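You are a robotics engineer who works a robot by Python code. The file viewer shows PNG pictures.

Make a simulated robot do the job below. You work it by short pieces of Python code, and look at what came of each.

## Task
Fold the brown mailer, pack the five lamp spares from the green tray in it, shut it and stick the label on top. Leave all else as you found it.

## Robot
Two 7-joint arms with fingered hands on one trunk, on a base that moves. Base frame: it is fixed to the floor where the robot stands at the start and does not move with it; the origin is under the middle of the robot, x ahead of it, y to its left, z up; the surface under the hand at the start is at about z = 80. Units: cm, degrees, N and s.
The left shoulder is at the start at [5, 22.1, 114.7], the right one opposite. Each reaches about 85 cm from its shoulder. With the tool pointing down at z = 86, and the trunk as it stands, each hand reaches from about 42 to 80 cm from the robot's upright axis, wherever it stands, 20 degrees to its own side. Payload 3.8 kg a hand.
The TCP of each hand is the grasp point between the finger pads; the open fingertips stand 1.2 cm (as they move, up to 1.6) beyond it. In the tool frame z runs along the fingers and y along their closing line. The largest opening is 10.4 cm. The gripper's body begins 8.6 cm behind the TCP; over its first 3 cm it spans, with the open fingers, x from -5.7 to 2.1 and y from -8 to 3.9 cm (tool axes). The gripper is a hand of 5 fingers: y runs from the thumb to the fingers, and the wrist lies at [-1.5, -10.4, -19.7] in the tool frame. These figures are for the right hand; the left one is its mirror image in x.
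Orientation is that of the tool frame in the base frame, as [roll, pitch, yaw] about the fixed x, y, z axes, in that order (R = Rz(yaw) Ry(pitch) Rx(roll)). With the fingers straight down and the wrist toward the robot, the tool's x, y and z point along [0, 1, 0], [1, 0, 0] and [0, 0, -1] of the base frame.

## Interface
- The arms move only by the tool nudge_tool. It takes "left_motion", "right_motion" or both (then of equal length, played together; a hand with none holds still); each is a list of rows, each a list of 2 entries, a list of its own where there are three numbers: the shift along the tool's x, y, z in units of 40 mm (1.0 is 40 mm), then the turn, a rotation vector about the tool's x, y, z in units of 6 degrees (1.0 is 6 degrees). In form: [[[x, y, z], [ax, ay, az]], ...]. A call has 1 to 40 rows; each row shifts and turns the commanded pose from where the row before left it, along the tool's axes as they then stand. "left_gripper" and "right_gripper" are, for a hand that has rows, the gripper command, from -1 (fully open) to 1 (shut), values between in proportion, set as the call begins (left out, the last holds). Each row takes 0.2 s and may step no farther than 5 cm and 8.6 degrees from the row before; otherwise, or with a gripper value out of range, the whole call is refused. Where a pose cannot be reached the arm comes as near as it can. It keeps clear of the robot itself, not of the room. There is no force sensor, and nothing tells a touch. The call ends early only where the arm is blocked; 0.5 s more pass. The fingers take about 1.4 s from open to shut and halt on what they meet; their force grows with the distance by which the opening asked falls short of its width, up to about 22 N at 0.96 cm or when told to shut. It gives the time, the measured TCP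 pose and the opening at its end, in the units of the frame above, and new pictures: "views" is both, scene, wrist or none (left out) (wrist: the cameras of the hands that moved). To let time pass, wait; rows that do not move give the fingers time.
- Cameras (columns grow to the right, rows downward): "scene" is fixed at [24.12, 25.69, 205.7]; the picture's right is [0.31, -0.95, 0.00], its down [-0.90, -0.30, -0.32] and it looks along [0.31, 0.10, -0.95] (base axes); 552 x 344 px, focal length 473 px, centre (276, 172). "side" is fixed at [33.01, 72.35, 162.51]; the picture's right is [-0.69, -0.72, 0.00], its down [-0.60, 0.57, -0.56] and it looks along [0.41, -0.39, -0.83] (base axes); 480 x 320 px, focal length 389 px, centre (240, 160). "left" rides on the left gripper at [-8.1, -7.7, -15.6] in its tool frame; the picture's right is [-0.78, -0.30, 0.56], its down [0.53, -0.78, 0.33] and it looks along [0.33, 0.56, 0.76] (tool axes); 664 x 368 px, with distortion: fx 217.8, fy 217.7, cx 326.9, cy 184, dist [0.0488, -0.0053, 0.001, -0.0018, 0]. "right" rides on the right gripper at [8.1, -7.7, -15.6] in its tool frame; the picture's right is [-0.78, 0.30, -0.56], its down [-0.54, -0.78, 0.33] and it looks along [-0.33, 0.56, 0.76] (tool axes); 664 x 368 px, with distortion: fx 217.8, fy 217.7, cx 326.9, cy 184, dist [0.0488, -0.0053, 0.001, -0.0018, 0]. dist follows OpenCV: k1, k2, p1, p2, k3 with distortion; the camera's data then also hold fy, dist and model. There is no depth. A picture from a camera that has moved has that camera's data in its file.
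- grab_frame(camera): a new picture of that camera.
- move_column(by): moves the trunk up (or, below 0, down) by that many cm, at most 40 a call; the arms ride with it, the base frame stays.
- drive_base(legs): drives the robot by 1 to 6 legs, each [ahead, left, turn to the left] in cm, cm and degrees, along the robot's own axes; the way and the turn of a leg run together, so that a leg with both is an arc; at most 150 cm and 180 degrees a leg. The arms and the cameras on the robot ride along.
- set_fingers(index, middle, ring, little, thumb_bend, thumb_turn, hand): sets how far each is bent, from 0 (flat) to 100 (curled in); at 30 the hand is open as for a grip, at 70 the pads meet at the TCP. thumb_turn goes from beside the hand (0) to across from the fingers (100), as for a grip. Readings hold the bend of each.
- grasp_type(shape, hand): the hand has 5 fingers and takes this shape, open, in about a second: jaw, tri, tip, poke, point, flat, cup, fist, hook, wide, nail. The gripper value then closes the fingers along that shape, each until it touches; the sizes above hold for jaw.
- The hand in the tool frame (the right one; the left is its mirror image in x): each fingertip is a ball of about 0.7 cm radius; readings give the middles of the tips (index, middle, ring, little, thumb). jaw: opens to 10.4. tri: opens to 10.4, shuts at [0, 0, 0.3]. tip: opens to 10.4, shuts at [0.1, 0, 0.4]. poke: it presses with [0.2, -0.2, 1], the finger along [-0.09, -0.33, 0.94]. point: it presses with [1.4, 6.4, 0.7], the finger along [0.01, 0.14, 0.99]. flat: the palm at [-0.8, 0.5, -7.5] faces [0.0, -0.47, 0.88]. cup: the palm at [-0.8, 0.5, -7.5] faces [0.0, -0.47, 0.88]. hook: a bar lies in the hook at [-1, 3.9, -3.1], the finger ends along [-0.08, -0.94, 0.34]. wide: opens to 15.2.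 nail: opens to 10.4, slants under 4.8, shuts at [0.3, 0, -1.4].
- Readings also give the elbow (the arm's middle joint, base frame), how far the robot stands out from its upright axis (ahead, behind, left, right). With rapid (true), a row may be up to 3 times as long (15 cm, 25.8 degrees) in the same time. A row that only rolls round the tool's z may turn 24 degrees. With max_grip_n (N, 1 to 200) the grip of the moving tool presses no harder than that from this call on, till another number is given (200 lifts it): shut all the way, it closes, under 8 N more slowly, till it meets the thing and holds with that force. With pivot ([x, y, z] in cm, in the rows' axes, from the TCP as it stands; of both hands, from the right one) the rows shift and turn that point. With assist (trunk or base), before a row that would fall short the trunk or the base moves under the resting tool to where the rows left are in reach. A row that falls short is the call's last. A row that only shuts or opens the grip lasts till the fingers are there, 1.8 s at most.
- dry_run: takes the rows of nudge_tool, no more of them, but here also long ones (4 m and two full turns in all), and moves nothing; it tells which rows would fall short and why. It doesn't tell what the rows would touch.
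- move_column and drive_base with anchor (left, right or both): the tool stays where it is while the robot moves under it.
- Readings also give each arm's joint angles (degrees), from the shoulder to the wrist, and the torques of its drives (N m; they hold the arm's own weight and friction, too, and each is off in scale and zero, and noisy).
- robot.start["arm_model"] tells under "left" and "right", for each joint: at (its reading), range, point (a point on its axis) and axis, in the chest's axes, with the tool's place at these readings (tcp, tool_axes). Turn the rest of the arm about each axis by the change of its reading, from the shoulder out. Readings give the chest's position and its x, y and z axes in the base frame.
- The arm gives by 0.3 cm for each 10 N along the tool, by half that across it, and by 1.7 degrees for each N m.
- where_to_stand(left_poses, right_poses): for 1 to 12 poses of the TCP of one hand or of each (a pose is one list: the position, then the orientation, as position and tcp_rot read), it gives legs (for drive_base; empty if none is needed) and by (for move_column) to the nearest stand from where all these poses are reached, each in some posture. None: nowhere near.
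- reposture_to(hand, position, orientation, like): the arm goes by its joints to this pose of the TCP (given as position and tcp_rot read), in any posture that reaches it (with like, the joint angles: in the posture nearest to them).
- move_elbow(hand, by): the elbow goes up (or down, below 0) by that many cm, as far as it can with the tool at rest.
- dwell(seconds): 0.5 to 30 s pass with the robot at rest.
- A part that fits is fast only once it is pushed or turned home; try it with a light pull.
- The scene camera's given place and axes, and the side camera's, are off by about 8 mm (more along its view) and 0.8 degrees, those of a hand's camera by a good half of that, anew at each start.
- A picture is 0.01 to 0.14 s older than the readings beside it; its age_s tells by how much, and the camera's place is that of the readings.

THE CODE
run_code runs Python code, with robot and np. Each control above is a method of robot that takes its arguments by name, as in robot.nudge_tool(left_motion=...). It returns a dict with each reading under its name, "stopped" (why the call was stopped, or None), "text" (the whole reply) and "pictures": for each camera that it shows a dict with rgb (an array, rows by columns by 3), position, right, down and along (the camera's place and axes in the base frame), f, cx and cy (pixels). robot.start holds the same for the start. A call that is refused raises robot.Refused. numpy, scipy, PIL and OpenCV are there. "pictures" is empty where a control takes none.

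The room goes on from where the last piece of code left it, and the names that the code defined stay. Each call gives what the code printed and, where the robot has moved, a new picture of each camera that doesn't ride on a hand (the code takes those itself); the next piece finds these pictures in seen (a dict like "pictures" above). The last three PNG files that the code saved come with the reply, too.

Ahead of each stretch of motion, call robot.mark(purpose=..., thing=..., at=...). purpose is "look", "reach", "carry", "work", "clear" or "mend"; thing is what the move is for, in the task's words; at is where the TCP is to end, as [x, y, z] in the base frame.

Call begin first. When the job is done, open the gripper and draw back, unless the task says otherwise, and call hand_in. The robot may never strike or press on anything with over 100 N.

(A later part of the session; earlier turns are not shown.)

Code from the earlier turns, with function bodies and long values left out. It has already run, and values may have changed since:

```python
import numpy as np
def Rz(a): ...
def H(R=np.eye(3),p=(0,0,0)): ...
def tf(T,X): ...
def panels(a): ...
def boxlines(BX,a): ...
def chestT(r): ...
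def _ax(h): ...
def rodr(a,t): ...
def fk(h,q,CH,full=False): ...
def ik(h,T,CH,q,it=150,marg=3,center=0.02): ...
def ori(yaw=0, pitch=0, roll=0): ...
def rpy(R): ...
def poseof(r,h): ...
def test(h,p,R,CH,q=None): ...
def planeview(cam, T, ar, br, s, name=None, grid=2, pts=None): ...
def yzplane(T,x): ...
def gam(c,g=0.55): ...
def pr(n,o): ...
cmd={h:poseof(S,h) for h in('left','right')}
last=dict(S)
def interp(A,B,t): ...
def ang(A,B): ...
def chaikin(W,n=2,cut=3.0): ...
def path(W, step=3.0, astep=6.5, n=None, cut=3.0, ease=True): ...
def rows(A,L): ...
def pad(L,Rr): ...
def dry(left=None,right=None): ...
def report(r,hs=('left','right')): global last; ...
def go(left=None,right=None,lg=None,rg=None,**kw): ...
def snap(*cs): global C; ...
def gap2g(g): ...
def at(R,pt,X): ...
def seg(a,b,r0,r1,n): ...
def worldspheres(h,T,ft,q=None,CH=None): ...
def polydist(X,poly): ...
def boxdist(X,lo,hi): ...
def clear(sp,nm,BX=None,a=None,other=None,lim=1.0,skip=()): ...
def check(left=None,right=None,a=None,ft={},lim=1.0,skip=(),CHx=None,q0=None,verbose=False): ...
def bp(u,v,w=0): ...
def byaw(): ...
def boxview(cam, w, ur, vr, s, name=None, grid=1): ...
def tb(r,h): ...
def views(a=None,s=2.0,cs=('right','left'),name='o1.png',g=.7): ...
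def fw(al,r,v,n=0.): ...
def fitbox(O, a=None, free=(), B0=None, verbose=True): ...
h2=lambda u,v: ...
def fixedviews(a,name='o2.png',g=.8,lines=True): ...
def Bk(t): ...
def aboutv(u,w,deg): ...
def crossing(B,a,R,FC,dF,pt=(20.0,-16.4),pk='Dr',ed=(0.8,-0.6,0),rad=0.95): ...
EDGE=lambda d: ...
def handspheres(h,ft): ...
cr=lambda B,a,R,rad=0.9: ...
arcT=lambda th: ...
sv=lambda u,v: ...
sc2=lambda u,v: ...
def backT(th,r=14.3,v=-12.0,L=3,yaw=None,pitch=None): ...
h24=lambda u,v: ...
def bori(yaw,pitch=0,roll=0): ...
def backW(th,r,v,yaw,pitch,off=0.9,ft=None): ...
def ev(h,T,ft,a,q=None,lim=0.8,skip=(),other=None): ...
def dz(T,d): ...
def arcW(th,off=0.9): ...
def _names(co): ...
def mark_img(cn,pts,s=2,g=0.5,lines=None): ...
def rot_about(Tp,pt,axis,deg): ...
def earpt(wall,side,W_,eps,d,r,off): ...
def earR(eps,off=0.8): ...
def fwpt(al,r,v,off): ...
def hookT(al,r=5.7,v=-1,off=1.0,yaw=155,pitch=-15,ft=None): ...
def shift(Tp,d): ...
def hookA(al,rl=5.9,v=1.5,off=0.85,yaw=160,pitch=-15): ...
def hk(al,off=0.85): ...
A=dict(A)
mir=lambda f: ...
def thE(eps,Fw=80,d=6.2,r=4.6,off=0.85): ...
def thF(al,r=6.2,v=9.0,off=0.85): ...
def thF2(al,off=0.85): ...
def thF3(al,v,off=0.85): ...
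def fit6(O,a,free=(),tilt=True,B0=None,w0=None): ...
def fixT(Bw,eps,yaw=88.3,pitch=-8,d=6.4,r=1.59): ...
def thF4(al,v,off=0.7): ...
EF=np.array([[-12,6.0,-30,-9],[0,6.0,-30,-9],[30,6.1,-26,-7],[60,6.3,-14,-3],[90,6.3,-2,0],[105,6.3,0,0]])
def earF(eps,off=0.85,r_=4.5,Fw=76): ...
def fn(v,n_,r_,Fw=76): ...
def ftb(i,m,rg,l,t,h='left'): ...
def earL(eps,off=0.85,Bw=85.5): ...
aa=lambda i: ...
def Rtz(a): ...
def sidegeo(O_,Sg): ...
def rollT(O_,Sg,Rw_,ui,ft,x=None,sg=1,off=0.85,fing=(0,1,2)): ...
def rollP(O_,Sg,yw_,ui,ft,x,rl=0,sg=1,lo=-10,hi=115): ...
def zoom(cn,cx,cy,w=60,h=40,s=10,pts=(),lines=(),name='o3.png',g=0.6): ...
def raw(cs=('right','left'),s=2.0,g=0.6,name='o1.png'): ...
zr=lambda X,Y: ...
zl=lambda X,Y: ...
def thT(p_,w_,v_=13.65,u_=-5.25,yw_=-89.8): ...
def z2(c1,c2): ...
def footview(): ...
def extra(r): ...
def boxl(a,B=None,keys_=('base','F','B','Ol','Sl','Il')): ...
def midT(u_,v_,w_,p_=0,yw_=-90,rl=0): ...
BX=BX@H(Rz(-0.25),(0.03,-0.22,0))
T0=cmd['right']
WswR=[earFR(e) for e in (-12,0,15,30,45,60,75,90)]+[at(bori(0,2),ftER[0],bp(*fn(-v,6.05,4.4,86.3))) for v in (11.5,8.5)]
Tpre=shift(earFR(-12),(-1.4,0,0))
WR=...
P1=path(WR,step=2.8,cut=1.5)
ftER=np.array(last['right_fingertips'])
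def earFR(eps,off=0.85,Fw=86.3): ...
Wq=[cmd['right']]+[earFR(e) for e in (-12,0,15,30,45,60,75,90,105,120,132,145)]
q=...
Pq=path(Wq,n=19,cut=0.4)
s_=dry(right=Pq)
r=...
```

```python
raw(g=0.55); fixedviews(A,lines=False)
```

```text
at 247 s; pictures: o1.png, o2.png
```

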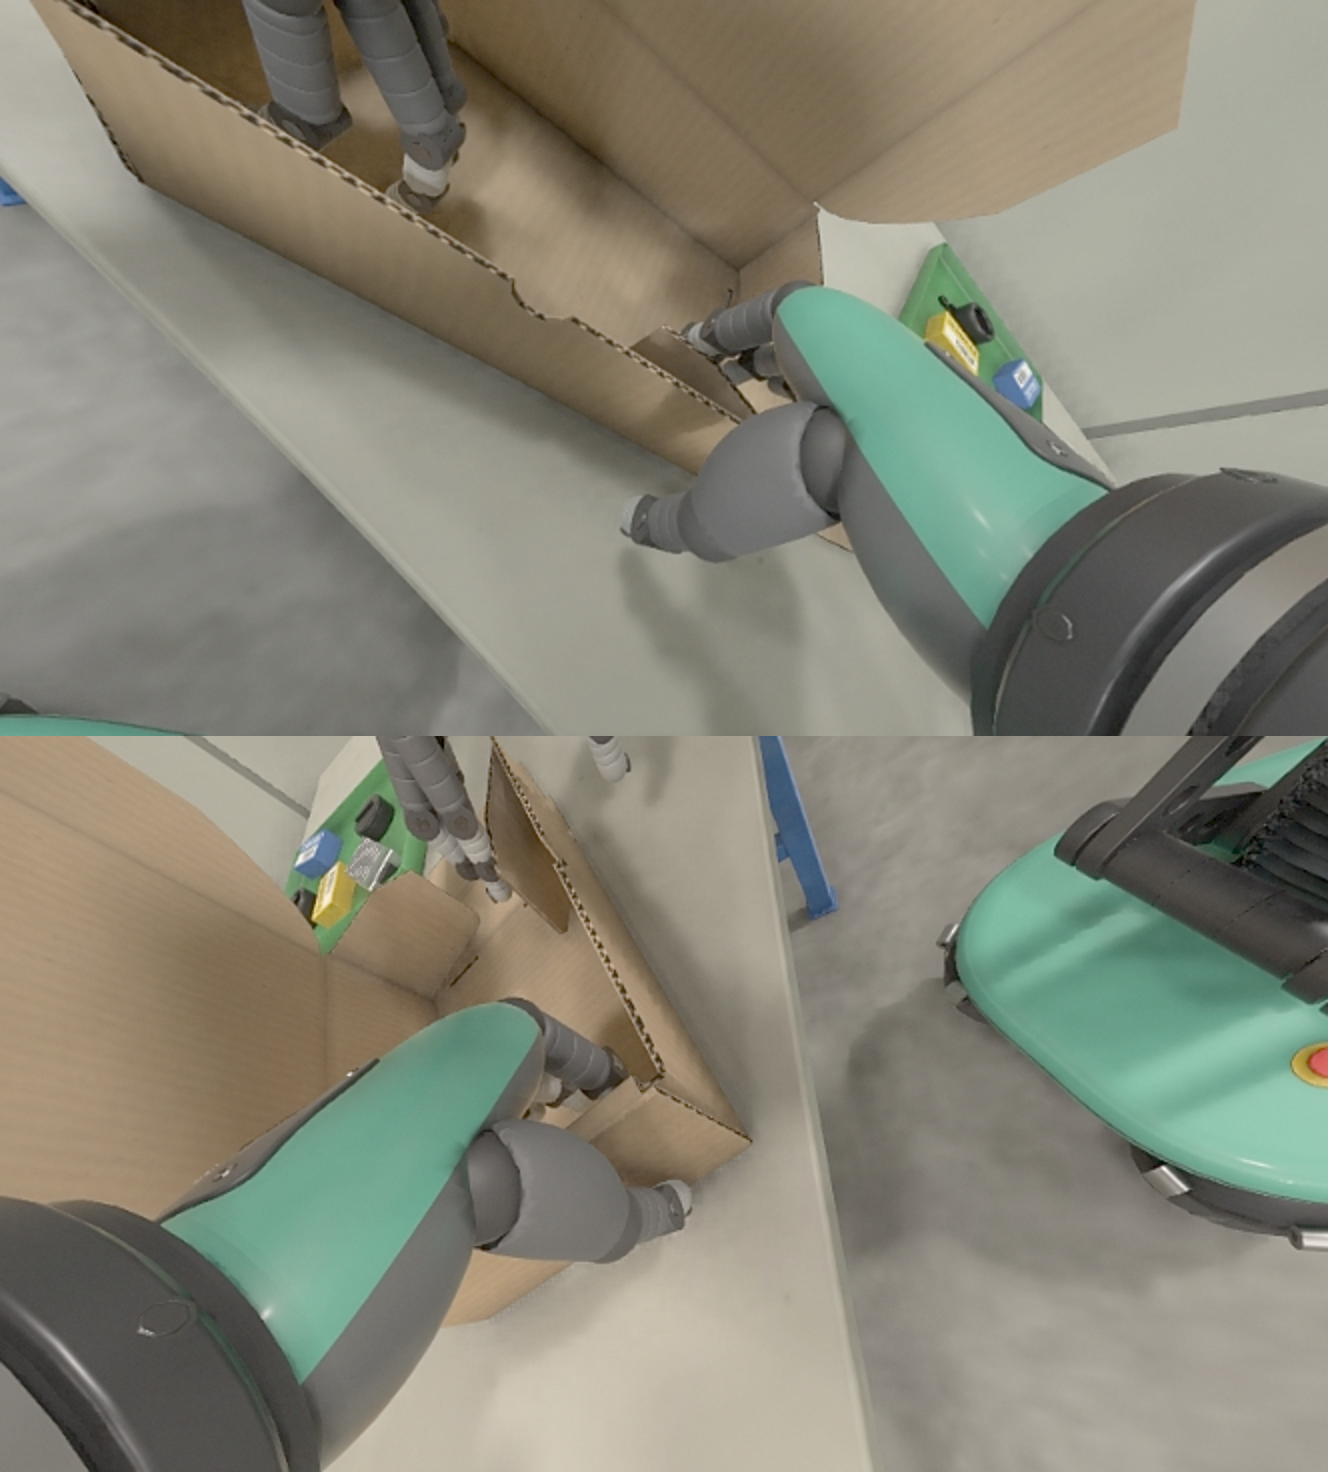

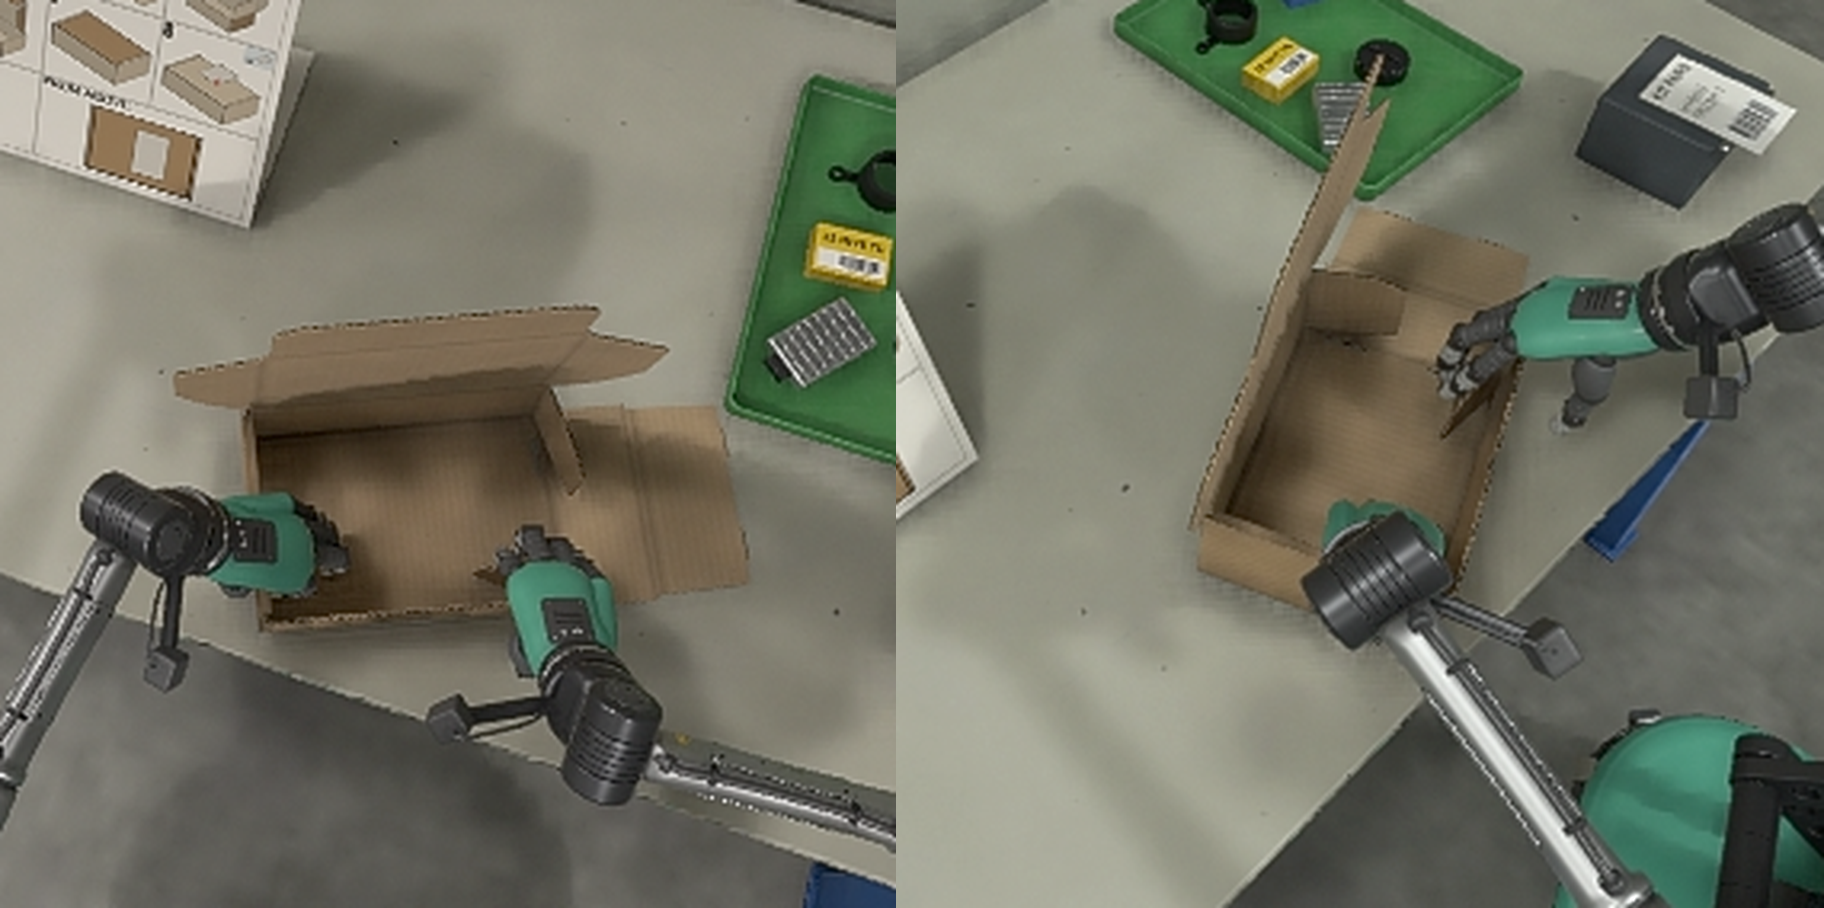

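```python
O=[('left',h2(750,1140-736),'Ol',-8.55,12.78),('left',h2(490,1320-736),'Ol',8.55,12.78),('left',h2(655,1086-736),'Ol',-8.55,20.33),('left',h2(662,1074-736),'F',-15.85,12.55),('left',h2(567,932-736),'Fr',-8.7,-20.4),('left',h2(436,1003-736),'base',8.35,-12.5),('left',h2(328,953-736),'B',16,-12.55),('left',h2(413,872-736),'Br',14.05,-20.4),
('right',h2(140,181),'Ol',-8.55,12.78),('right',h2(738,270),'base',8.35,-12.5),('right',h2(818,208),'B',16.0,-12.55),('right',h2(665,326),'Fr',-14.05,-20.4),
('scene',sc2(749,582),'Ir',-7.8,-28.1),('scene',sc2(718,407),'Ir',7.8,-28.1),('side',sv(1529,256),'Ir',-7.8,-28.1),('side',sv(1360,208),'Ir',7.8,-28.1),('side',sv(1199,569),'Ol',8.55,12.78),('side',sv(1441,438),'Fr',-14.05,-20.4)]
Bf,af=fit6(O,dict(A,Fr=143),free=('Ol','F','B','Fr','Br'),tilt=False)
print(np.linalg.inv(BX)@Bf); print(last['chest position'],last['chest axes'])
```

```text
fit [ 56.86  19.99  22.77  -0.    -0.    -0.    88.19  86.78  88.82 154.87
  70.85] ('Ol', 'F', 'B', 'Fr', 'Br')
 res [[-0.0, -0.1], [-0.3, -0.2], [-0.1, 0.0], [-0.1, -0.1], [0.0, 0.3], [-0.1, -0.0], [-0.2, -0.0], [-0.0, 0.0], [-0.2, 0.1], [-0.2, 0.2], [-0.0, 0.2], [-0.0, 0.0], [-0.0, 0.1], [-0.3, -0.1], [-0.1, 0.2], [-0.1, 0.1], [-0.2, -0.1], [0.7, -1.8]]
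[[ 1.   -0.05  0.    0.82]
 [ 0.05  1.    0.   -0.56]
 [ 0.    0.    1.    0.  ]
 [ 0.    0.    0.    1.  ]]
[2.8, 1.36, 115.12] [[0.9193, 0.3675, -0.1407], [-0.3712, 0.9286, 0.0001], [0.1307, 0.0522, 0.99]]
at 247 s; pictures: none, as the robot has not moved
```

```python
BX=Bf.copy(); uax=BX[:3,0]; A.update(F=86.8,B=88,Br=71,Ol=89,L=8,Dr=8)
ftER=np.array(last['right_fingertips']); print(tb(last,'right'))
yw0=109.7-90-22.77; print(yw0)
def earF2(eps,off=0.85):
    return at(bori(yw0,0),ftER[0],bp(*earpt('F','r',86.8,eps,np.interp(eps,[90,150],[6.2,6.4]),4.2,off)))
print(np.round(tf(np.linalg.inv(BX),tf(cmd['right'],ftER[0])),2),[np.round(tf(np.linalg.inv(BX),tf(earF2(e),ftER[0])),2) for e in (150,155,165)])
ftB=ftb(38,52,60,62,68,'right')
ER=np.array([[60,6.4,52,14,3.5],[90,6.3,58,14,3.4],[120,6.3,56,14,3.4],[143,6.3,44,15,3.5],[165,6.3,24,16,3.6],[175,6.3,18,16,3.6]])
def earB2(eps,off=0.85):
    d,yw_,pt_,r_=[np.interp(eps,ER[:,0],ER[:,i]) for i in (1,2,3,4)]
    return at(bori(yw_,pt_),ftB[0],bp(*earpt('B','r',88,eps,d,r_,off)))
oth=worldspheres('left',poseof(last,'left'),np.array(last['left_fingertips']),np.array(last['left_joint angles']),chestT(last))
q=None
for e in (60,75,90,105,120,132,143,155,165):
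    Tq=earB2(e); print(e,np.round(tf(np.linalg.inv(BX),tf(Tq,ftB[[0,4]])),1).tolist(),end=' ')
    q=ev('right',Tq,ftB,dict(A,Fr=84,Br=max(e,71)),q,lim=1.1,other=oth)
```

```text
[[ -4.41  -7.08   4.46]
 [ -4.29  -8.6    4.37]
 [ -4.66 -10.3    4.56]
 [ -4.91 -11.87   6.52]
 [-13.28  -7.49   4.11]]
-3.0699999999999967
[-4.85 -7.16  4.44] [array([-4.75, -7.43,  4.41]), array([-5.21, -7.11,  4.39]), array([-6.21, -6.59,  4.33])]
60 [[3.5, -16.5, 3.7], [0.5, -21.3, 2.4]]   e0.0 [68, 58, -73, 81, 115, -40, -53] 
75 [[2.7, -15.0, 3.7], [-0.1, -20.0, 2.4]]   e0.0 [68, 57, -72, 82, 115, -41, -54] Br/index_tip 0.1; Br/index 0.1
90 [[2.3, -13.4, 3.6], [-0.2, -18.5, 2.4]]   e0.0 [68, 55, -72, 81, 115, -43, -56] Br/index_tip 0.1; Br/index 0.1
105 [[2.3, -11.7, 3.6], [-0.3, -16.8, 2.4]]   e0.0 [68, 55, -73, 83, 112, -41, -51] Br/index_tip 0.1; Br/index 0.2
120 [[2.7, -10.1, 3.6], [0.0, -15.1, 2.4]]   e0.0 [69, 53, -74, 84, 109, -39, -47] Br/index_tip 0.1; Br/index 0.2; Br/middle 0.8
132 [[3.3, -9.0, 3.6], [0.2, -13.6, 2.3]]   e0.0 [71, 54, -78, 89, 99, -32, -32] Br/index_tip 0.1; Fr/thumb 0.1; Fr/thumb_tip 0.2; Br/index 0.2; Br/middle 0.7; Br/ring 0.9
143 [[4.1, -8.0, 3.7], [0.5, -12.3, 2.3]]   e0.0 [73, 54, -82, 92, 86, -27, -14] Fr/thumb -0.8; Br/index_tip 0.1; Br/index 0.2; Br/middle 0.6; Br/ring 0.6; Fr/thumb_tip 0.8
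155 [[5.1, -7.2, 3.7], [0.8, -10.8, 2.3]]   e0.0 [72, 52, -82, 97, 55, -29, 23] Fr/thumb -0.6; Br/index_tip 0.1; Br/index 0.3; Br/ring 0.6; Br/middle 0.6
165 [[6.1, -6.7, 3.7], [1.3, -9.5, 2.3]]   e0.0 [67, 49, -77, 99, 36, -37, 42] Br/index_tip 0.1; Br/index 0.3; Br/ring 0.5; Br/middle 0.6; Fr/thumb 0.9
at 247 s; pictures: none, as the robot has not moved
```

```python
ftB=ftb(44,56,62,64,70,'right')
ER=np.array([[60,6.3,48,10,4.0],[90,6.2,54,10,4.2],[120,6.2,54,9,4.6],[143,6.2,46,9,4.8],[163,6.2,28,12,4.8],[175,6.2,20,12,4.8]])
q=None
for e in (60,75,90,105,120,132,143,153,163):
    Tq=earB2(e); print(e,np.round(tf(np.linalg.inv(BX),tf(Tq,ftB[[0,4]])),1).tolist(),end=' ')
    q=ev('right',Tq,ftB,dict(A,Fr=84,Br=max(e,71)),q,lim=1.1,other=oth)
# way back from the front ear
Pa=[earF2(158),earF2(164)]+[earF2(e) for e in (160,150,138,125,112,100,90,82,76)]
Tap=shift(earB2(60),(-0.6,-0.6,0.3))
Pb=path([Pa[-1],shift(Pa[-1],(0.6,-2.2,0.3)),Tap],step=2,astep=7)
check(right=Pb,a=dict(A,Fr=84),ft={'right':ftER},lim=0.9)
print(np.round(tf(np.linalg.inv(BX),tf(Tap,ftER)),1))
```

```text
60 [[3.6, -16.4, 4.2], [0.7, -20.5, 3.4]]   e0.0 [71, 58, -74, 84, 104, -40, -38] Br/index 1.0
75 [[2.8, -15.0, 4.3], [0.2, -19.2, 3.6]]   e0.0 [71, 57, -74, 85, 104, -41, -40] Br/index -0.2; Br/index_tip 0.1
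90 [[2.4, -13.4, 4.4], [0.0, -17.7, 3.7]]   e0.0 [71, 55, -73, 84, 105, -43, -42] Br/index -0.1; Br/index_tip 0.1
105 [[2.4, -11.8, 4.6], [-0.0, -16.1, 3.9]]   e0.0 [72, 54, -74, 86, 102, -43, -38] Br/index -0.1; Br/index_tip 0.1; Br/middle 1.0
120 [[2.8, -10.2, 4.8], [0.4, -14.5, 4.1]]   e0.0 [73, 52, -75, 85, 100, -43, -35] Br/index -0.1; Br/index_tip 0.1; Br/middle 0.7; Br/ring 0.7; Fr/thumb_tip 0.9; Dr/little 1.0; Fr/thumb 1.1
132 [[3.4, -9.0, 4.9], [0.7, -13.2, 4.2]]   e0.0 [75, 51, -77, 87, 93, -40, -24] Br/index -0.0; Br/index_tip 0.1; Fr/thumb 0.2; Br/ring 0.4; Br/middle 0.5; Dr/little 0.7; Fr/thumb_tip 0.8; Dr/palm 1.1
143 [[4.2, -8.1, 5.0], [1.2, -12.1, 4.3]]   e0.0 [76, 50, -79, 88, 87, -39, -15] Br/index -0.0; Br/index_tip 0.1; Br/ring 0.2; Fr/thumb 0.2; Dr/little 0.3; Br/middle 0.4; Br/little 0.8; L/little 0.8; Dr/palm 0.8; B/little 0.9
153 [[5.0, -7.4, 4.9], [1.5, -10.8, 4.1]]   e0.0 [76, 50, -81, 93, 70, -35, 8] Br/index 0.0; Br/index_tip 0.1; Br/ring 0.2; Dr/little 0.3; Br/middle 0.4; Fr/thumb 0.6; L/little 0.6; Br/little 0.7; L/ring 0.8; B/little 0.8; B/ring 0.9; Dr/ring 1.1; Dr/palm 1.1
163 [[6.0, -6.9, 4.9], [2.0, -9.7, 4.0]]   e0.0 [74, 48, -80, 96, 52, -38, 30] Br/index 0.1; Br/index_tip 0.1; Br/ring 0.2; Dr/little 0.3; L/ring 0.4; Br/middle 0.4; L/little 0.4; B/ring 0.5; B/little 0.7; Br/little 0.7; Dr/ring 0.9; L/middle 1.1
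rows 11 ik err {'left': np.float64(0.0), 'right': np.float64(0.0)} end q {'left': [58, 31, -50, 80, 80, -80, -58], 'right': [67, 59, -69, 86, 101, -42, -37]}
  l Il/index_tip -0.56@10; l base/middle_tip -0.43@10; l table/middle_tip -0.30@10; l base/ring_tip -0.08@0; l Fl/index_tip -0.07@0; l table/ring_tip 0.05@0; l Il/index 0.10@0; l Ol/thumb_tip 0.11@10; l Ol/index_tip 0.19@10; l table/thumb_tip 0.20@0; r Br/index 0.23@5; r Br/index_tip 0.30@5; l Fl/thumb_tip 0.35@0; l Ol/thumb 0.44@10; l Sl/thumb 0.44@10; l base/thumb_tip 0.46@0; l base/index_tip 0.49@0; l Fl/index 0.59@10; l table/index_tip 0.62@0; l base/middle 0.66@0; l Sl/palm 0.68@0; l Il/palm 0.68@0; l Fl/thumb 0.74@0; l table/middle 0.79@0; l Ol/index 0.85@0; l Il/thumb_tip 0.86@10
[[  4.3 -15.7   5.1]
 [  5.5 -16.6   5. ]
 [  6.6 -17.9   5.2]
 [  7.4 -19.4   7.1]
 [ -0.9 -22.7   3.3]]
at 247 s; pictures: none, as the robot has not moved
```

```python
Tap=shift(earB2(60),(-1.2,-1.6,0.3))
Pb=path([Pa[-1],shift(Pa[-1],(0.3,-2.6,0.3)),Tap],step=2.2,astep=8,cut=1.0)
check(right=Pb,a=dict(A,Fr=84),ft={'right':ftER},lim=0.5,skip=('base','table','Il','Ol','Sl','Fl'))
r=go(right=Pa+Pb)
robot.mark(purpose='work',thing='back-right ear of the brown mailer',at=earB2(163)[:3,3].round(1).tolist())
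r=robot.set_fingers(hand='right',index=44,middle=56,ring=62,little=64,thumb_bend=70); print(r['right_bend'],r['right_fingertips']); print(tb(r,'right'))
snap('left','right','scene','side'); A['Fr']=84; views(A); fixedviews(A)
```

```text
rows 10 ik err {'left': np.float64(0.0), 'right': np.float64(0.0)} end q {'left': [58, 31, -50, 80, 80, -81, -58], 'right': [67, 60, -69, 86, 103, -42, -39]}
  
>> None ["right joints allow a turn about the tool's z of: [220.0, -90.0]"]
left [47.32, 29.68, 81.93] [-176.1, -0.4, 20.6] off [ 0.03 -0.2   0.52] 1.2 gap 0.51 q [56, 30, -46, 81, 79, -82, -58]
right [65.39, 0.06, 84.44] [169.7, -0.2, 160.3] off [ 0.15 -0.15  0.04] 0.6 gap 7.25 q [67, 60, -70, 86, 104, -41, -39]
[40.0, 55.0, 61.0, 54.0, 72.0, 100.0] [[0.58, 4.62, 0.56], [-1.14, 2.65, 0.38], [-2.75, 1.86, 0.12], [-4.56, 2.78, -0.99], [-0.17, -0.81, 0.35]]
[[  2.86 -17.9    4.53]
 [  2.79 -20.52   4.35]
 [  3.42 -22.21   4.46]
 [  5.23 -22.92   5.71]
 [ -0.23 -22.37   3.76]]
at 253 s; pictures: scene, side, o1.png, o2.png
```

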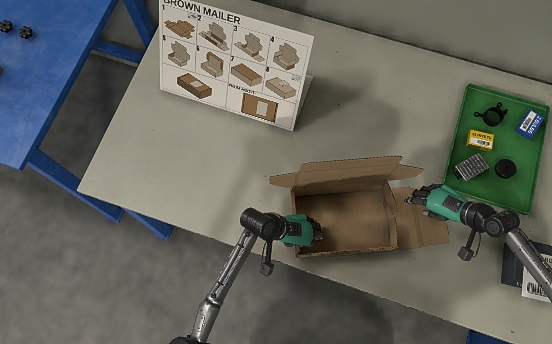

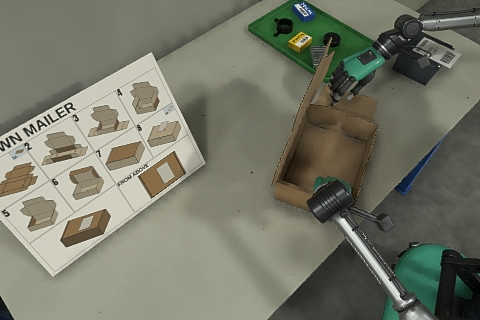

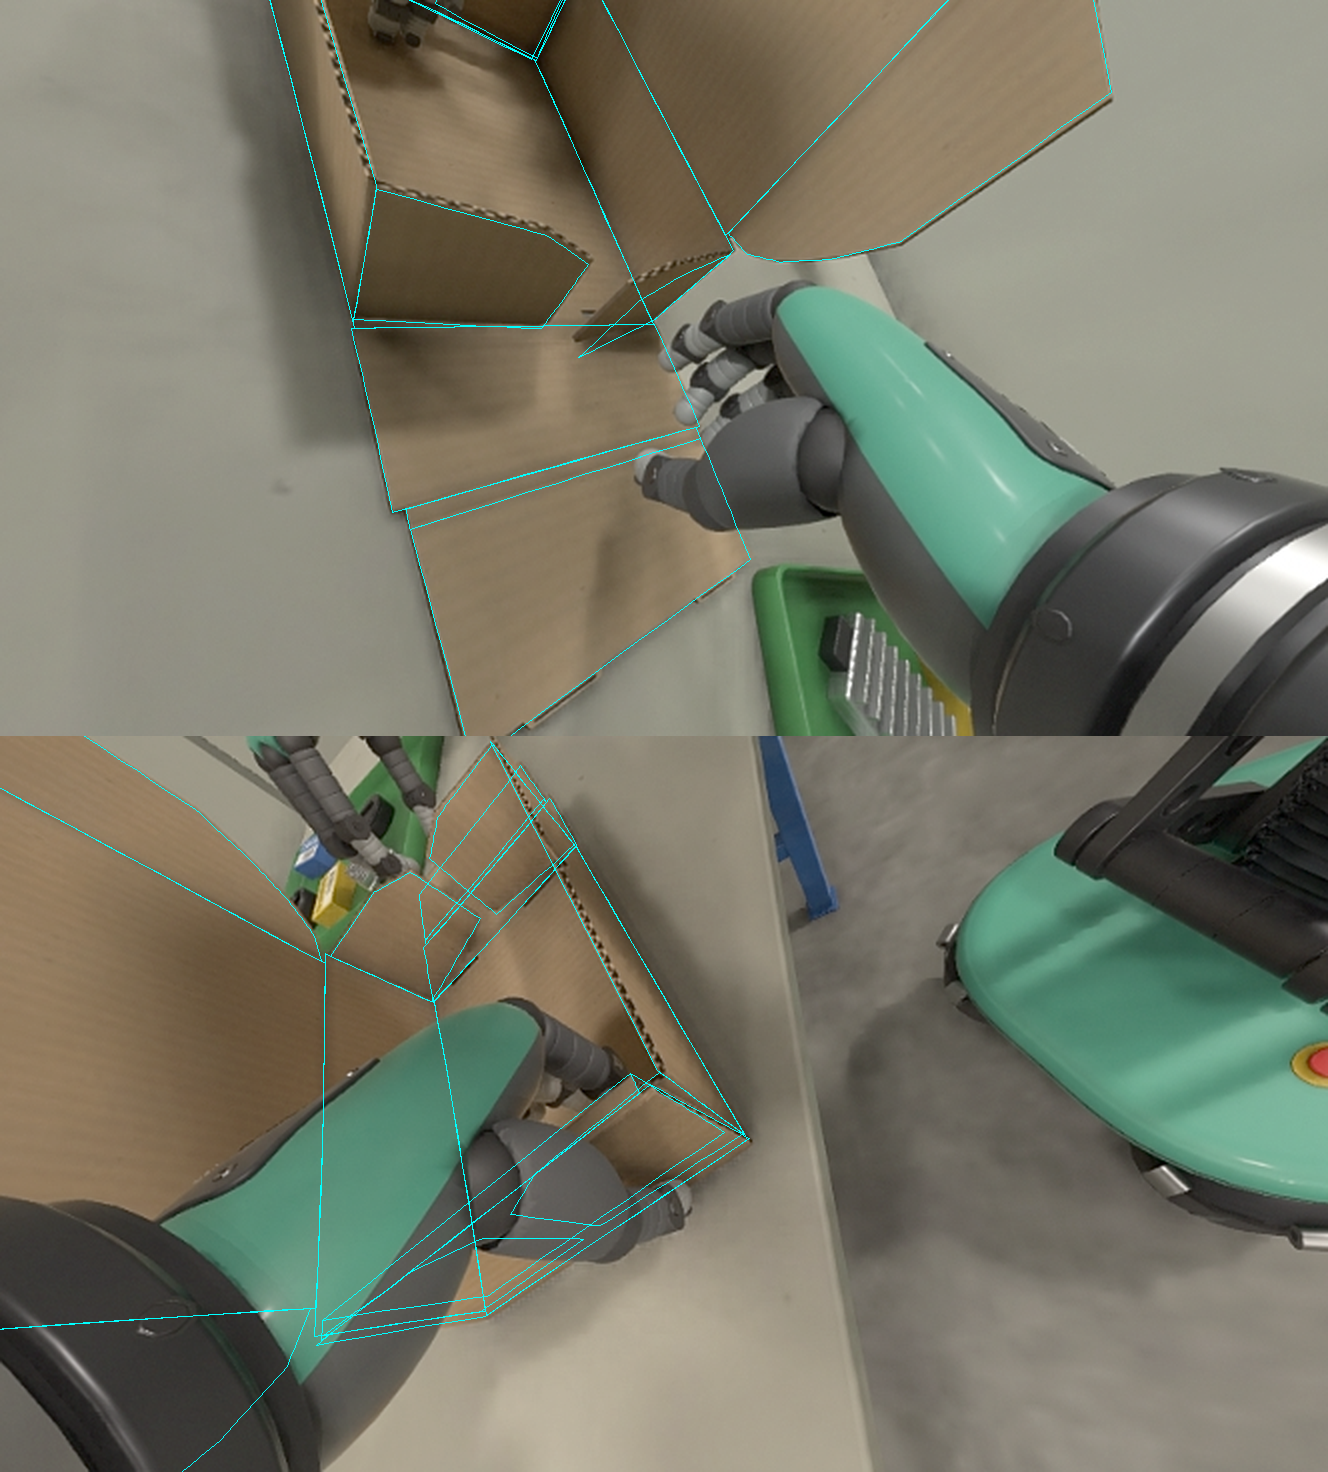

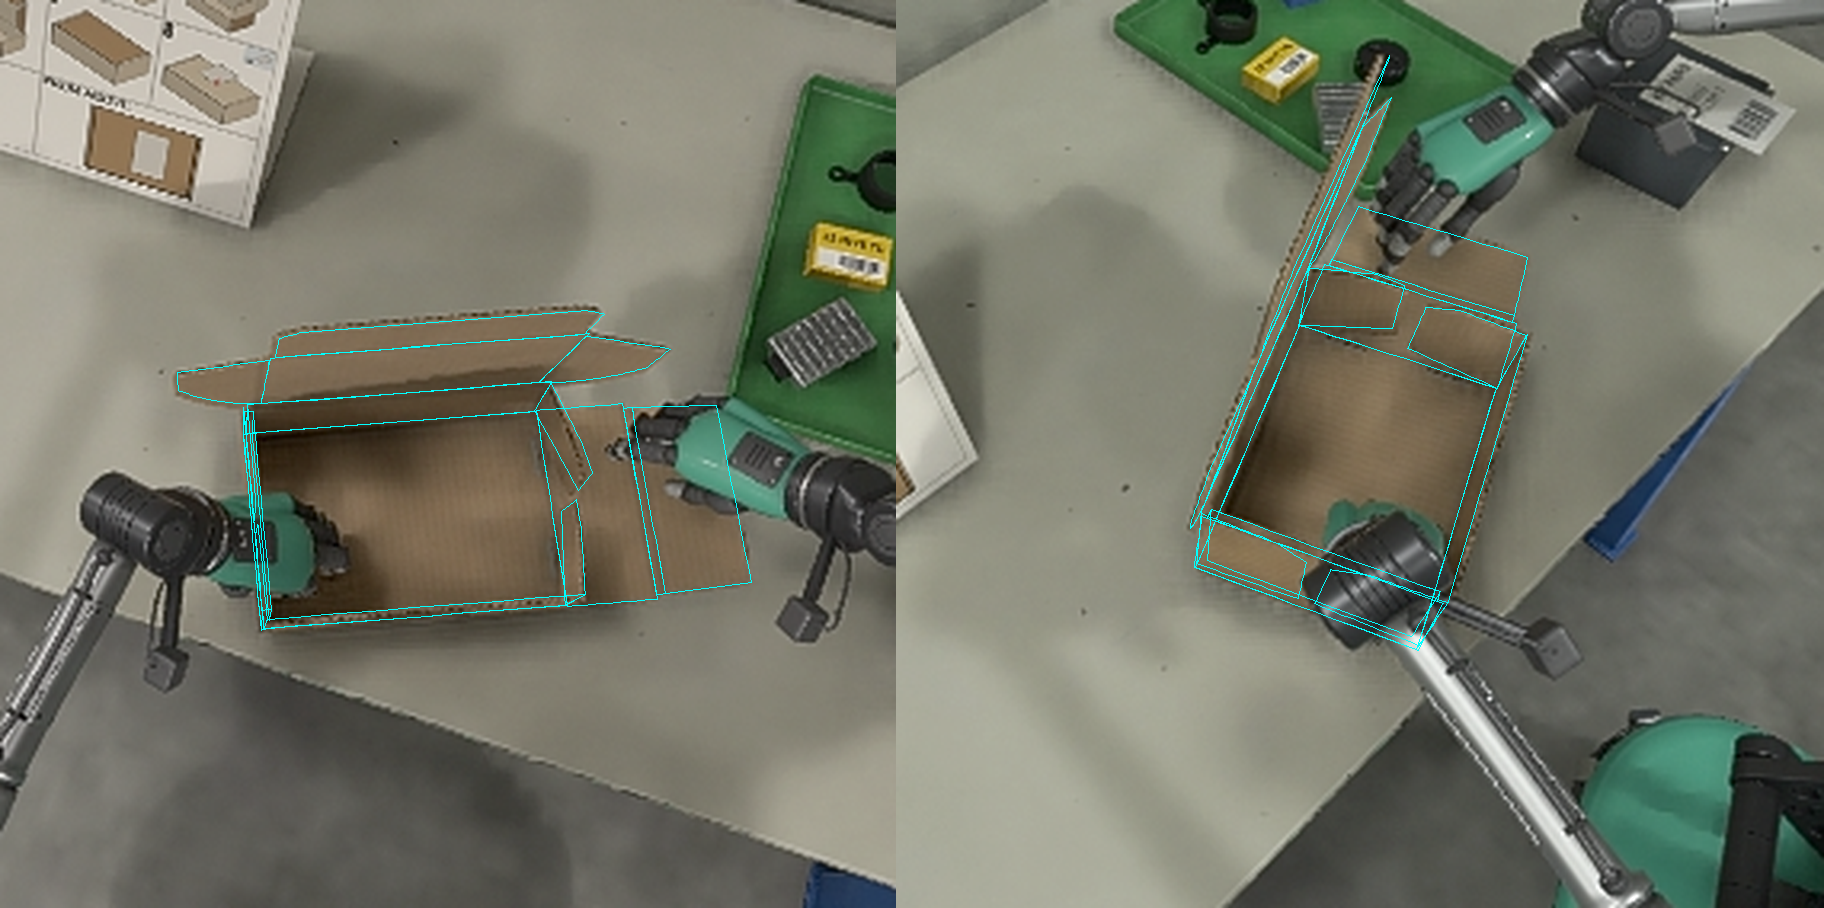

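```python
A.update(Fr=85,Br=76,B=87.5)
ftB=np.array(last['right_fingertips']); ftB[0]=[0.58,4.35,0.5]
Pf=path([cmd['right']]+[earB2(e) for e in (66,78,90,105,120,132,143,153,163)],n=14,cut=0.3)
Pbk=[earB2(e) for e in (158,150,141,131,120,109,98,89,82,76,68)]
print(dry(right=Pf+Pbk))
TL2=shift(cmd['left'],(0,0,-0.25))
r=go(left=[interp(cmd['left'],TL2,0.5),TL2],right=Pf); print(r['right_bend'],r['right_fingertips']); print(tb(r,'right'))
snap('left','right','scene','side'); views(dict(A,Br=163))
```

```text
every row is in reach
right fingertips at the last pose, as now bent (base frame): [[66.0, 7.0, 84.5], [67.0, 4.6, 84.2], [68.4, 3.3, 84.4], [70.4, 3.4, 85.7], [65.2, 1.7, 83.7]]
>> None ["left joints allow a turn about the tool's z of: [110.0, -170.0]", "right joints allow a turn about the tool's z of: [170.0, -110.0]"]
left [47.32, 29.63, 81.81] [-176.4, -0.4, 20.0] off [ 0.03 -0.25  0.65] 1.5 gap 0.51 q [56, 30, -46, 80, 79, -82, -58]
right [62.96, 12.19, 84.52] [167.8, 0.1, 140.3] off [ 0.22 -0.04 -0.15] 0.5 gap 3.45 q [72, 48, -78, 96, 50, -39, 29]
[44.0, 56.0, 62.0, 64.0, 72.0, 100.0] [[0.6, 4.09, 0.36], [-1.06, 2.44, 0.35], [-2.68, 1.75, 0.03], [-4.27, 1.78, -1.16], [-0.17, -0.81, 0.35]]
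[[  5.94  -7.13   4.83]
 [  5.27  -9.35   4.5 ]
 [  5.36 -11.13   4.67]
 [  5.9  -12.64   5.84]
 [  2.04 -10.03   3.81]]
at 257 s; pictures: scene, side, o1.png
```

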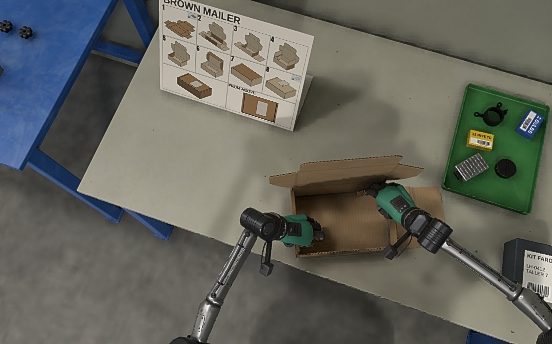

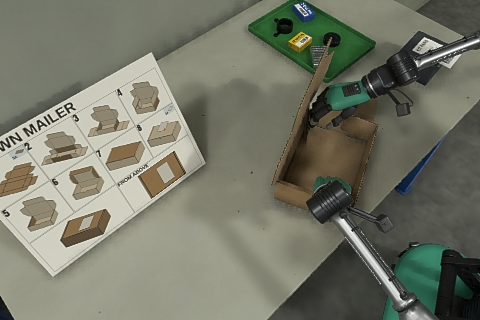

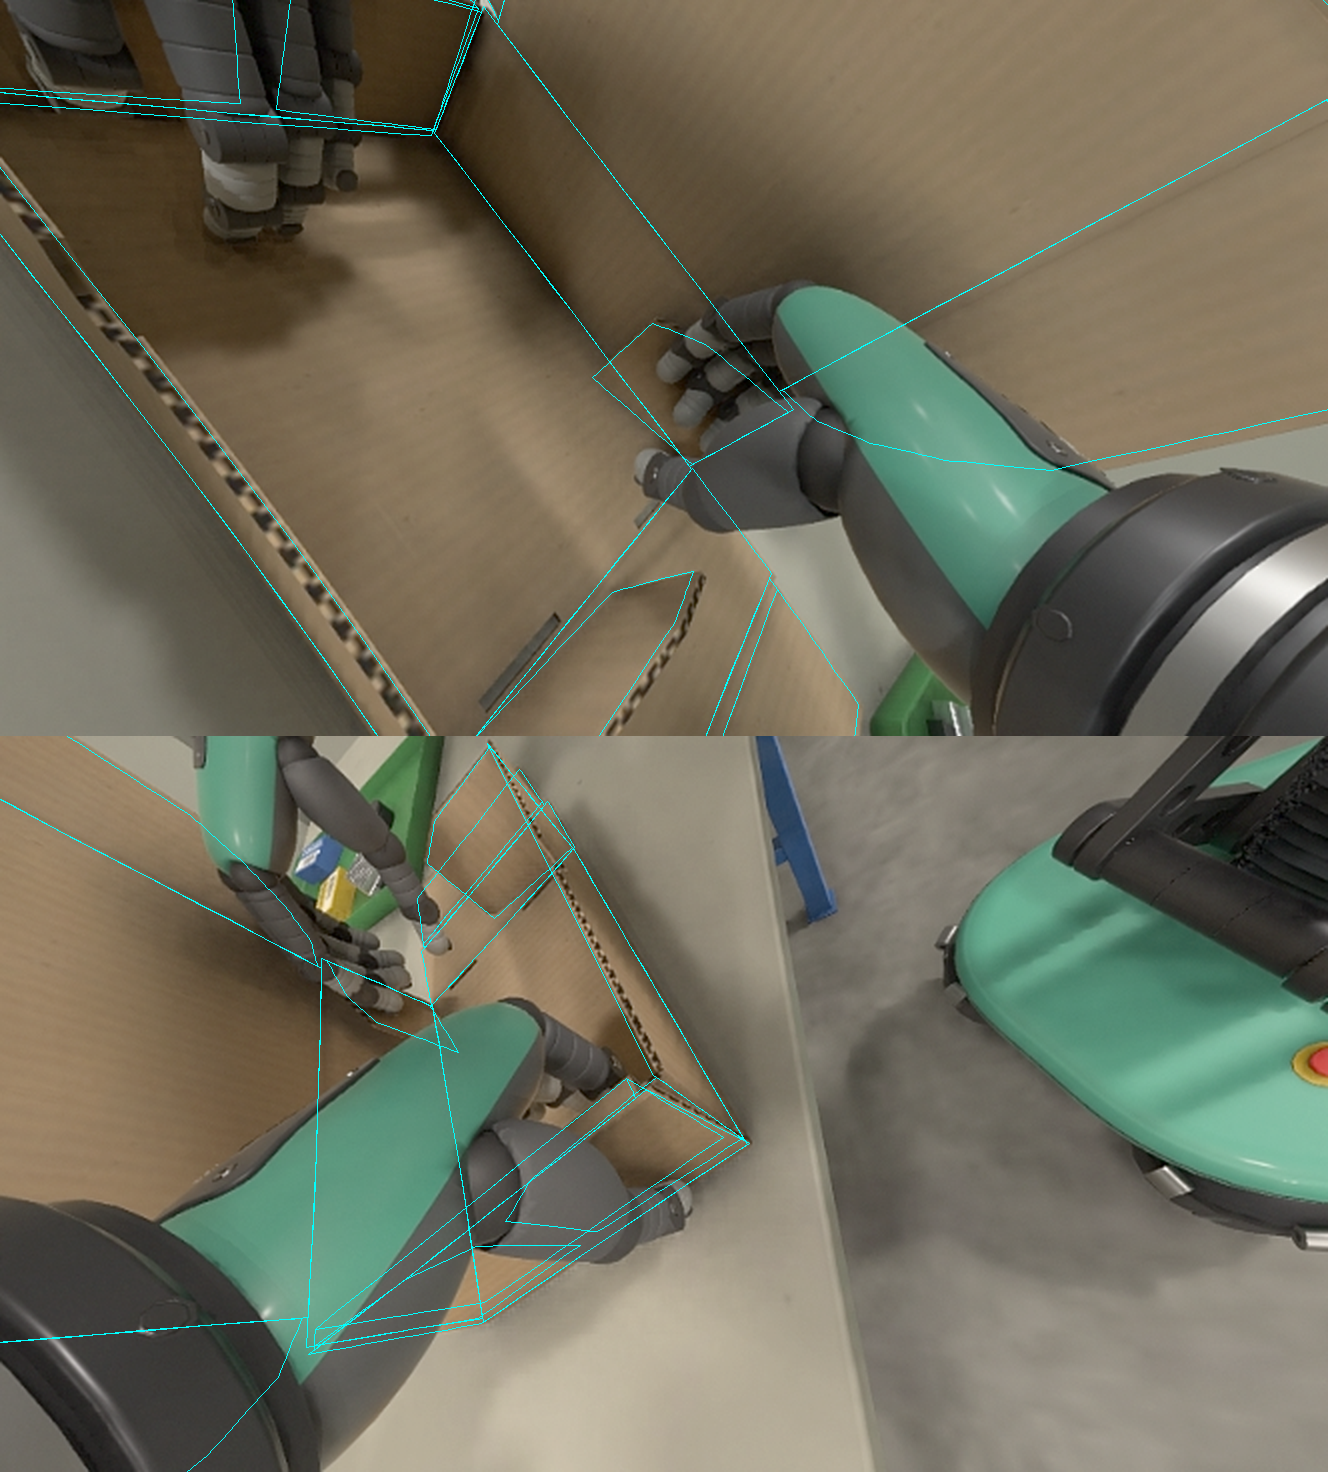

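```python
BXold=BX.copy()
pvL=poseof(last,'left')[:3,3]
dyaw=-8.8-byaw()
BXn=rot_about(BX,pvL,np.array([0,0,1.]),dyaw)
print(BXn[:3,3],tf(BXn,[[-7.8,-28.05,0],[-8.45,-12.78,0],[-8.45,12.78,0]]))
BX=BXn
ftrR=np.array([[0.6,6.75,-0.1],[-1.1,6.85,0.1],[-2.8,6.87,-0.25],[-4.45,6.3,-2.2],[-0.1,-1.0,0.32]])
def rstages(y0):
    return [(6,6,y0,66,-6.5,6.0),(15,15,y0+2,67,-6.2,5.9),(25,25,y0+6,69,-6.0,5.7),(35,33,y0+14,72,-5.8,5.5),(46,40,(y0+14+70)/2,74,-5.7,5.4),(60,46,70,72,-5.7,5.2),(76,54,79,None,-5.7,5.1),(88,64,87,None,-5.7,5.0),(88.5,80,89,None,-5.7,5.0),(88.5,92,90,None,-5.7,5.0)]
Aq=dict(A,Br=85,Fr=85)
for y0 in (20,40):
    print('---',y0)
    Tc=at(bori(y0,64),ftrR[0],bp(-7.0,-27.0,-1.4)); print(np.round(tf(Tc,ftrR),1).tolist())
    q=ev('right',Tc,ftrR,Aq,np.array([-10,30,10,90,130,-55,-120.]),lim=1.0); WRr=[Tc]
    for O_,Sg,yw_,pt_,ui,x in rstages(y0):
        if pt_: Tq,info=rollT(O_,Sg,bori(yw_,pt_),ui,ftrR,x,sg=-1)
        else: Tq,info=rollP(O_,Sg,yw_,ui,ftrR,x,sg=-1,hi=125-O_*0.5,lo=10)
        WRr.append(Tq); print(O_,Sg,info,end=''); q=ev('right',Tq,ftrR,dict(Aq,Or=O_,Ir=Sg),q,lim=0.8)
    Tmid=H(bori(50,25),(44,-12,92)); Tm2=shift(Tc,(-5,0,4))
    print(dry(right=[Pbk[-1],Tmid,Tm2]+WRr))
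BX=BXold
```

```text
[50.4  16.42 80.2 ] [[ 38.4  -10.11  80.2 ]
 [ 40.1    5.08  80.2 ]
 [ 44.01  30.34  80.2 ]]
--- 20
[[39.4, -9.2, 78.8], [39.9, -10.8, 78.8], [39.9, -12.5, 79.0], [38.3, -14.6, 79.3], [36.5, -10.5, 71.7]]
  e0.7 [-45, -20, 13, 105, 161, -53, -167] Ir/middle 0.3; Ir/index 0.4; Ir/index_tip 0.6; Ir/middle_tip 0.6; table/ring_tip 0.7; table/middle_tip 0.7
6 6 k0 x 6.0 | thumb r 15.2 off 7.6 u -8.9 | idx [27.1  1.3] th [28.7 -5.9]  e0.7 [-46, -20, 13, 109, 161, -52, -166] Ir/index -0.1; Ir/index_tip 0.1; Ir/middle 0.2; Ir/middle_tip 0.4
15 15 k0 x 5.9 | thumb r 13.9 off 6.7 u -8.4 | idx [26.3  4.5] th [27.9 -2.8]  e0.2 [-49, -20, 10, 115, 161, -49, -166] Ir/index 0.1; Ir/index_tip 0.1; Ir/middle 0.7
25 25 k0 x 5.7 | thumb r 12.2 off 5.6 u -7.8 | idx [24.5  7.5] th [26.2  0.1]  e0.0 [-50, -20, 9, 120, 157, -48, -162] Ir/index_tip 0.1; Ir/index 0.3
35 33 k0 x 5.5 | thumb r 10.4 off 4.6 u -7.1 | idx [22.3  9.7] th [24.   2.2]  e0.0 [-47, -15, 9, 121, 153, -48, -155] Ir/index_tip 0.1; Ir/index 0.5
46 40 k0 x 5.4 | thumb r 8.7 off 3.5 u -6.2 | idx [19.6 11.4] th [21.4  3.9]  e0.0 [-41, 0, 10, 120, 149, -49, -140] Ir/index_tip 0.1; Ir/index 0.8
60 46 k0 x 5.2 | thumb r 7.0 off 2.1 u -5.7 | idx [16.  12.5] th [18.1  5. ]  e0.0 [-32, 16, 9, 118, 145, -49, -125] Ir/index_tip 0.1; Ir/middle_tip 0.4
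76 54 p63 k0 x 5.1 | thumb r 5.8 off 0.8 u -5.6 | idx [11.8 12.5] th [15.   5.4]  e0.0 [-27, 28, 4, 121, 138, -41, -111] Or/thumb_tip 0.1; Ir/index_tip 0.1; Ir/middle_tip 0.1; Ir/ring_tip 0.7
88 64 p46 k1 x 5.1 | thumb r 5.6 off 0.8 u -5.3 | idx [ 8.7 11.4] th [13.8  5.5]  e0.0 [-19, 54, -3, 126, 128, -26, -87] Or/thumb_tip 0.1; Ir/middle_tip 0.1; Fr/thumb_tip 0.2; Ir/index_tip 0.2; Ir/ring_tip 0.5
88.5 80 p37 k1 x 5.1 | thumb r 5.1 off 0.8 u -5.1 | idx [ 7.8 10.1] th [13.8  5.1]  e0.0 [-9, 68, -13, 128, 122, -19, -72] Ir/middle_tip 0.1; Or/thumb_tip 0.1; Fr/thumb_tip 0.1; Ir/index_tip 0.2; Ir/ring_tip 0.4
88.5 92 p33 k1 x 5.2 | thumb r 4.5 off 0.9 u -5.0 | idx [7.4 9. ] th [13.7  4.5]  e0.0 [0, 73, -22, 127, 116, -18, -63] Or/thumb_tip 0.1; Ir/middle_tip 0.1; Fr/thumb_tip 0.1; Ir/index_tip 0.2; Ir/ring_tip 0.4
right hand would fall short: row 2, 3, 4, 5, 6, 7, 8, 12, 13, 14 (row 2: joint 4 at its end (1 is at the shoulder); short by 4.9 cm and 7.0 degrees; another posture of the arm reaches the last pose; with assist the robot looks for a place from which the rows are in reach)
right fingertips at the last pose, as now bent (base frame): [[43.5, 8.1, 87.4], [45.0, 6.6, 86.4], [46.4, 5.5, 86.4], [47.9, 4.6, 87.4], [43.7, 3.9, 84.7]]
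--- 40
[[39.4, -9.2, 78.8], [40.4, -10.5, 78.8], [41.0, -12.1, 79.0], [40.2, -14.6, 79.3], [37.1, -11.4, 71.7]]
  e0.0 [-40, -13, 22, 103, 144, -60, -144] table/ring_tip -0.4; table/middle_tip 0.2; Ir/middle 0.2; table/ring 0.3; Ir/index 0.4; table/little_tip 0.4; Ir/middle_tip 0.6; Ir/index_tip 0.6; Ir/ring_tip 1.0; table/little 1.0
6 6 k0 x 6.0 | thumb r 15.9 off 7.6 u -8.2 | idx [27.1  1.3] th [29.4 -5.9]  e0.0 [-41, -14, 22, 107, 144, -59, -141] Ir/index -0.0; Ir/index_tip 0.1; Ir/middle 0.2; Ir/middle_tip 0.3; table/middle_tip 0.7
15 15 k0 x 5.9 | thumb r 14.5 off 6.8 u -7.7 | idx [26.3  4.5] th [28.6 -2.8]  e0.0 [-43, -14, 22, 113, 142, -57, -138] Ir/index_tip 0.1; Ir/index 0.2; Ir/middle_tip 0.6; Ir/middle 0.7
25 25 k0 x 5.7 | thumb r 12.7 off 5.8 u -7.2 | idx [24.5  7.5] th [26.7  0.1]  e0.0 [-43, -12, 21, 118, 140, -56, -133] Ir/index_tip 0.1; Ir/index 0.5
35 33 k0 x 5.5 | thumb r 10.7 off 4.8 u -6.4 | idx [22.3  9.7] th [24.3  2.2]  e0.0 [-39, -7, 19, 118, 138, -58, -128] Ir/index_tip 0.1; Ir/index 0.7
46 40 k0 x 5.4 | thumb r 8.8 off 3.5 u -5.9 | idx [19.6 11.4] th [21.4  3.9]  e0.0 [-34, -2, 17, 117, 136, -59, -122] Ir/index_tip 0.1; Ir/middle_tip 0.7
60 46 k0 x 5.2 | thumb r 7.0 off 2.1 u -5.7 | idx [16.  12.5] th [18.1  5. ]  e0.0 [-30, 4, 14, 118, 132, -56, -115] Ir/index_tip 0.1; Ir/middle_tip 0.4
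76 54 p63 k0 x 5.1 | thumb r 5.8 off 0.8 u -5.6 | idx [11.8 12.5] th [15.   5.4]  e0.0 [-25, 16, 9, 121, 123, -49, -101] Or/thumb_tip 0.1; Ir/index_tip 0.1; Ir/middle_tip 0.1; Ir/ring_tip 0.7
88 64 p46 k1 x 5.1 | thumb r 5.6 off 0.8 u -5.3 | idx [ 8.7 11.4] th [13.8  5.5]  e0.0 [-19, 38, 3, 126, 108, -39, -74] Or/thumb_tip 0.1; Ir/middle_tip 0.1; Fr/thumb_tip 0.2; Ir/index_tip 0.2; Ir/ring_tip 0.5
88.5 80 p37 k1 x 5.1 | thumb r 5.1 off 0.8 u -5.1 | idx [ 7.8 10.1] th [13.8  5.1]  e0.0 [-14, 48, -1, 128, 99, -36, -59] Ir/middle_tip 0.1; Or/thumb_tip 0.1; Fr/thumb_tip 0.1; Ir/index_tip 0.2; Ir/ring_tip 0.4
88.5 92 p33 k1 x 5.2 | thumb r 4.5 off 0.9 u -5.0 | idx [7.4 9. ] th [13.7  4.5]  e0.0 [-10, 52, -5, 127, 94, -37, -52] Or/thumb_tip 0.1; Ir/middle_tip 0.1; Fr/thumb_tip 0.1; Ir/index_tip 0.2; Ir/ring_tip 0.4
right hand would fall short: row 2, 3, 4, 12, 13, 14 (row 2: joint 4 at its end (1 is at the shoulder); short by 4.9 cm and 7.0 degrees; another posture of the arm reaches the last pose; with assist the robot looks for a place from which the rows are in reach)
right fingertips at the last pose, as now bent (base frame): [[43.5, 8.1, 87.4], [45.0, 6.6, 86.4], [46.5, 5.5, 86.4], [47.9, 4.6, 87.4], [43.7, 3.9, 84.7]]
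at 257 s; pictures: scene, side
```

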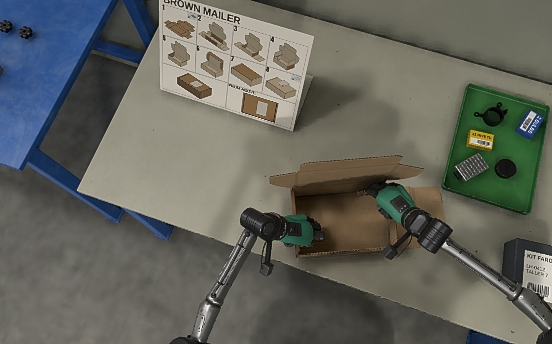

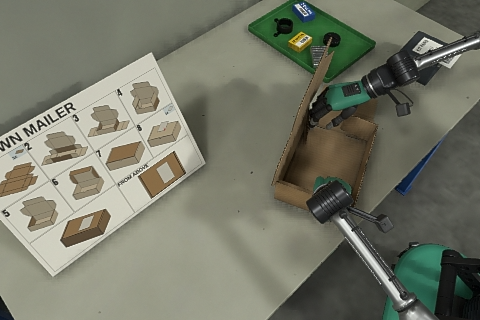

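```python
Pout=Pbk+path([Pbk[-1],at(bori(46,20),ftB[0],bp(-3,-22,7.5))],n=4,ease=False)
PLq=[cmd['left']]*(len(Pout)-3)+path([cmd['left'],shift(cmd['left'],(0,0.15,0.62))],n=3)
check(right=Pout[-4:],a=dict(A,Br=85),ft={'right':ftB},lim=0.8,skip=('base','table','Il','Ol','Sl','Fl'))
robot.mark(purpose='clear',thing='back-right ear of the brown mailer',at=Pout[-1][:3,3].round(1).tolist())
r=go(left=PLq,right=Pout); print(tb(r,'left'))
snap('left','right','scene','side'); A['Br']=85; views(A)
```

```text
rows 4 ik err {'left': np.float64(0.0), 'right': np.float64(0.0)} end q {'left': [57, 30, -48, 79, 79, -81, -58], 'right': [59, 78, -68, 100, 127, -30, -57]}
  
>> None ["left joints allow a turn about the tool's z of: [110.0, -140.0]", "right joints allow a turn about the tool's z of: [10.0, -150.0]"]
left [47.22, 29.94, 81.81] [-175.8, -0.1, 20.5] off [-0.02 -0.07  0.03] 0.8 gap 0.5 q [56, 30, -46, 81, 79, -82, -58]
right [61.86, -5.64, 86.6] [159.8, 0.1, 158.2] off [ 0.25 -0.   -0.08] 0.6 gap 3.45 q [56, 78, -65, 100, 125, -30, -56]
[[-5.46 11.81  1.72]
 [-4.24  6.92  0.81]
 [-2.53  6.74  1.19]
 [-1.01  6.93  3.16]
 [-5.02 13.78  1.35]]
at 260 s; pictures: scene, side, o1.png
```

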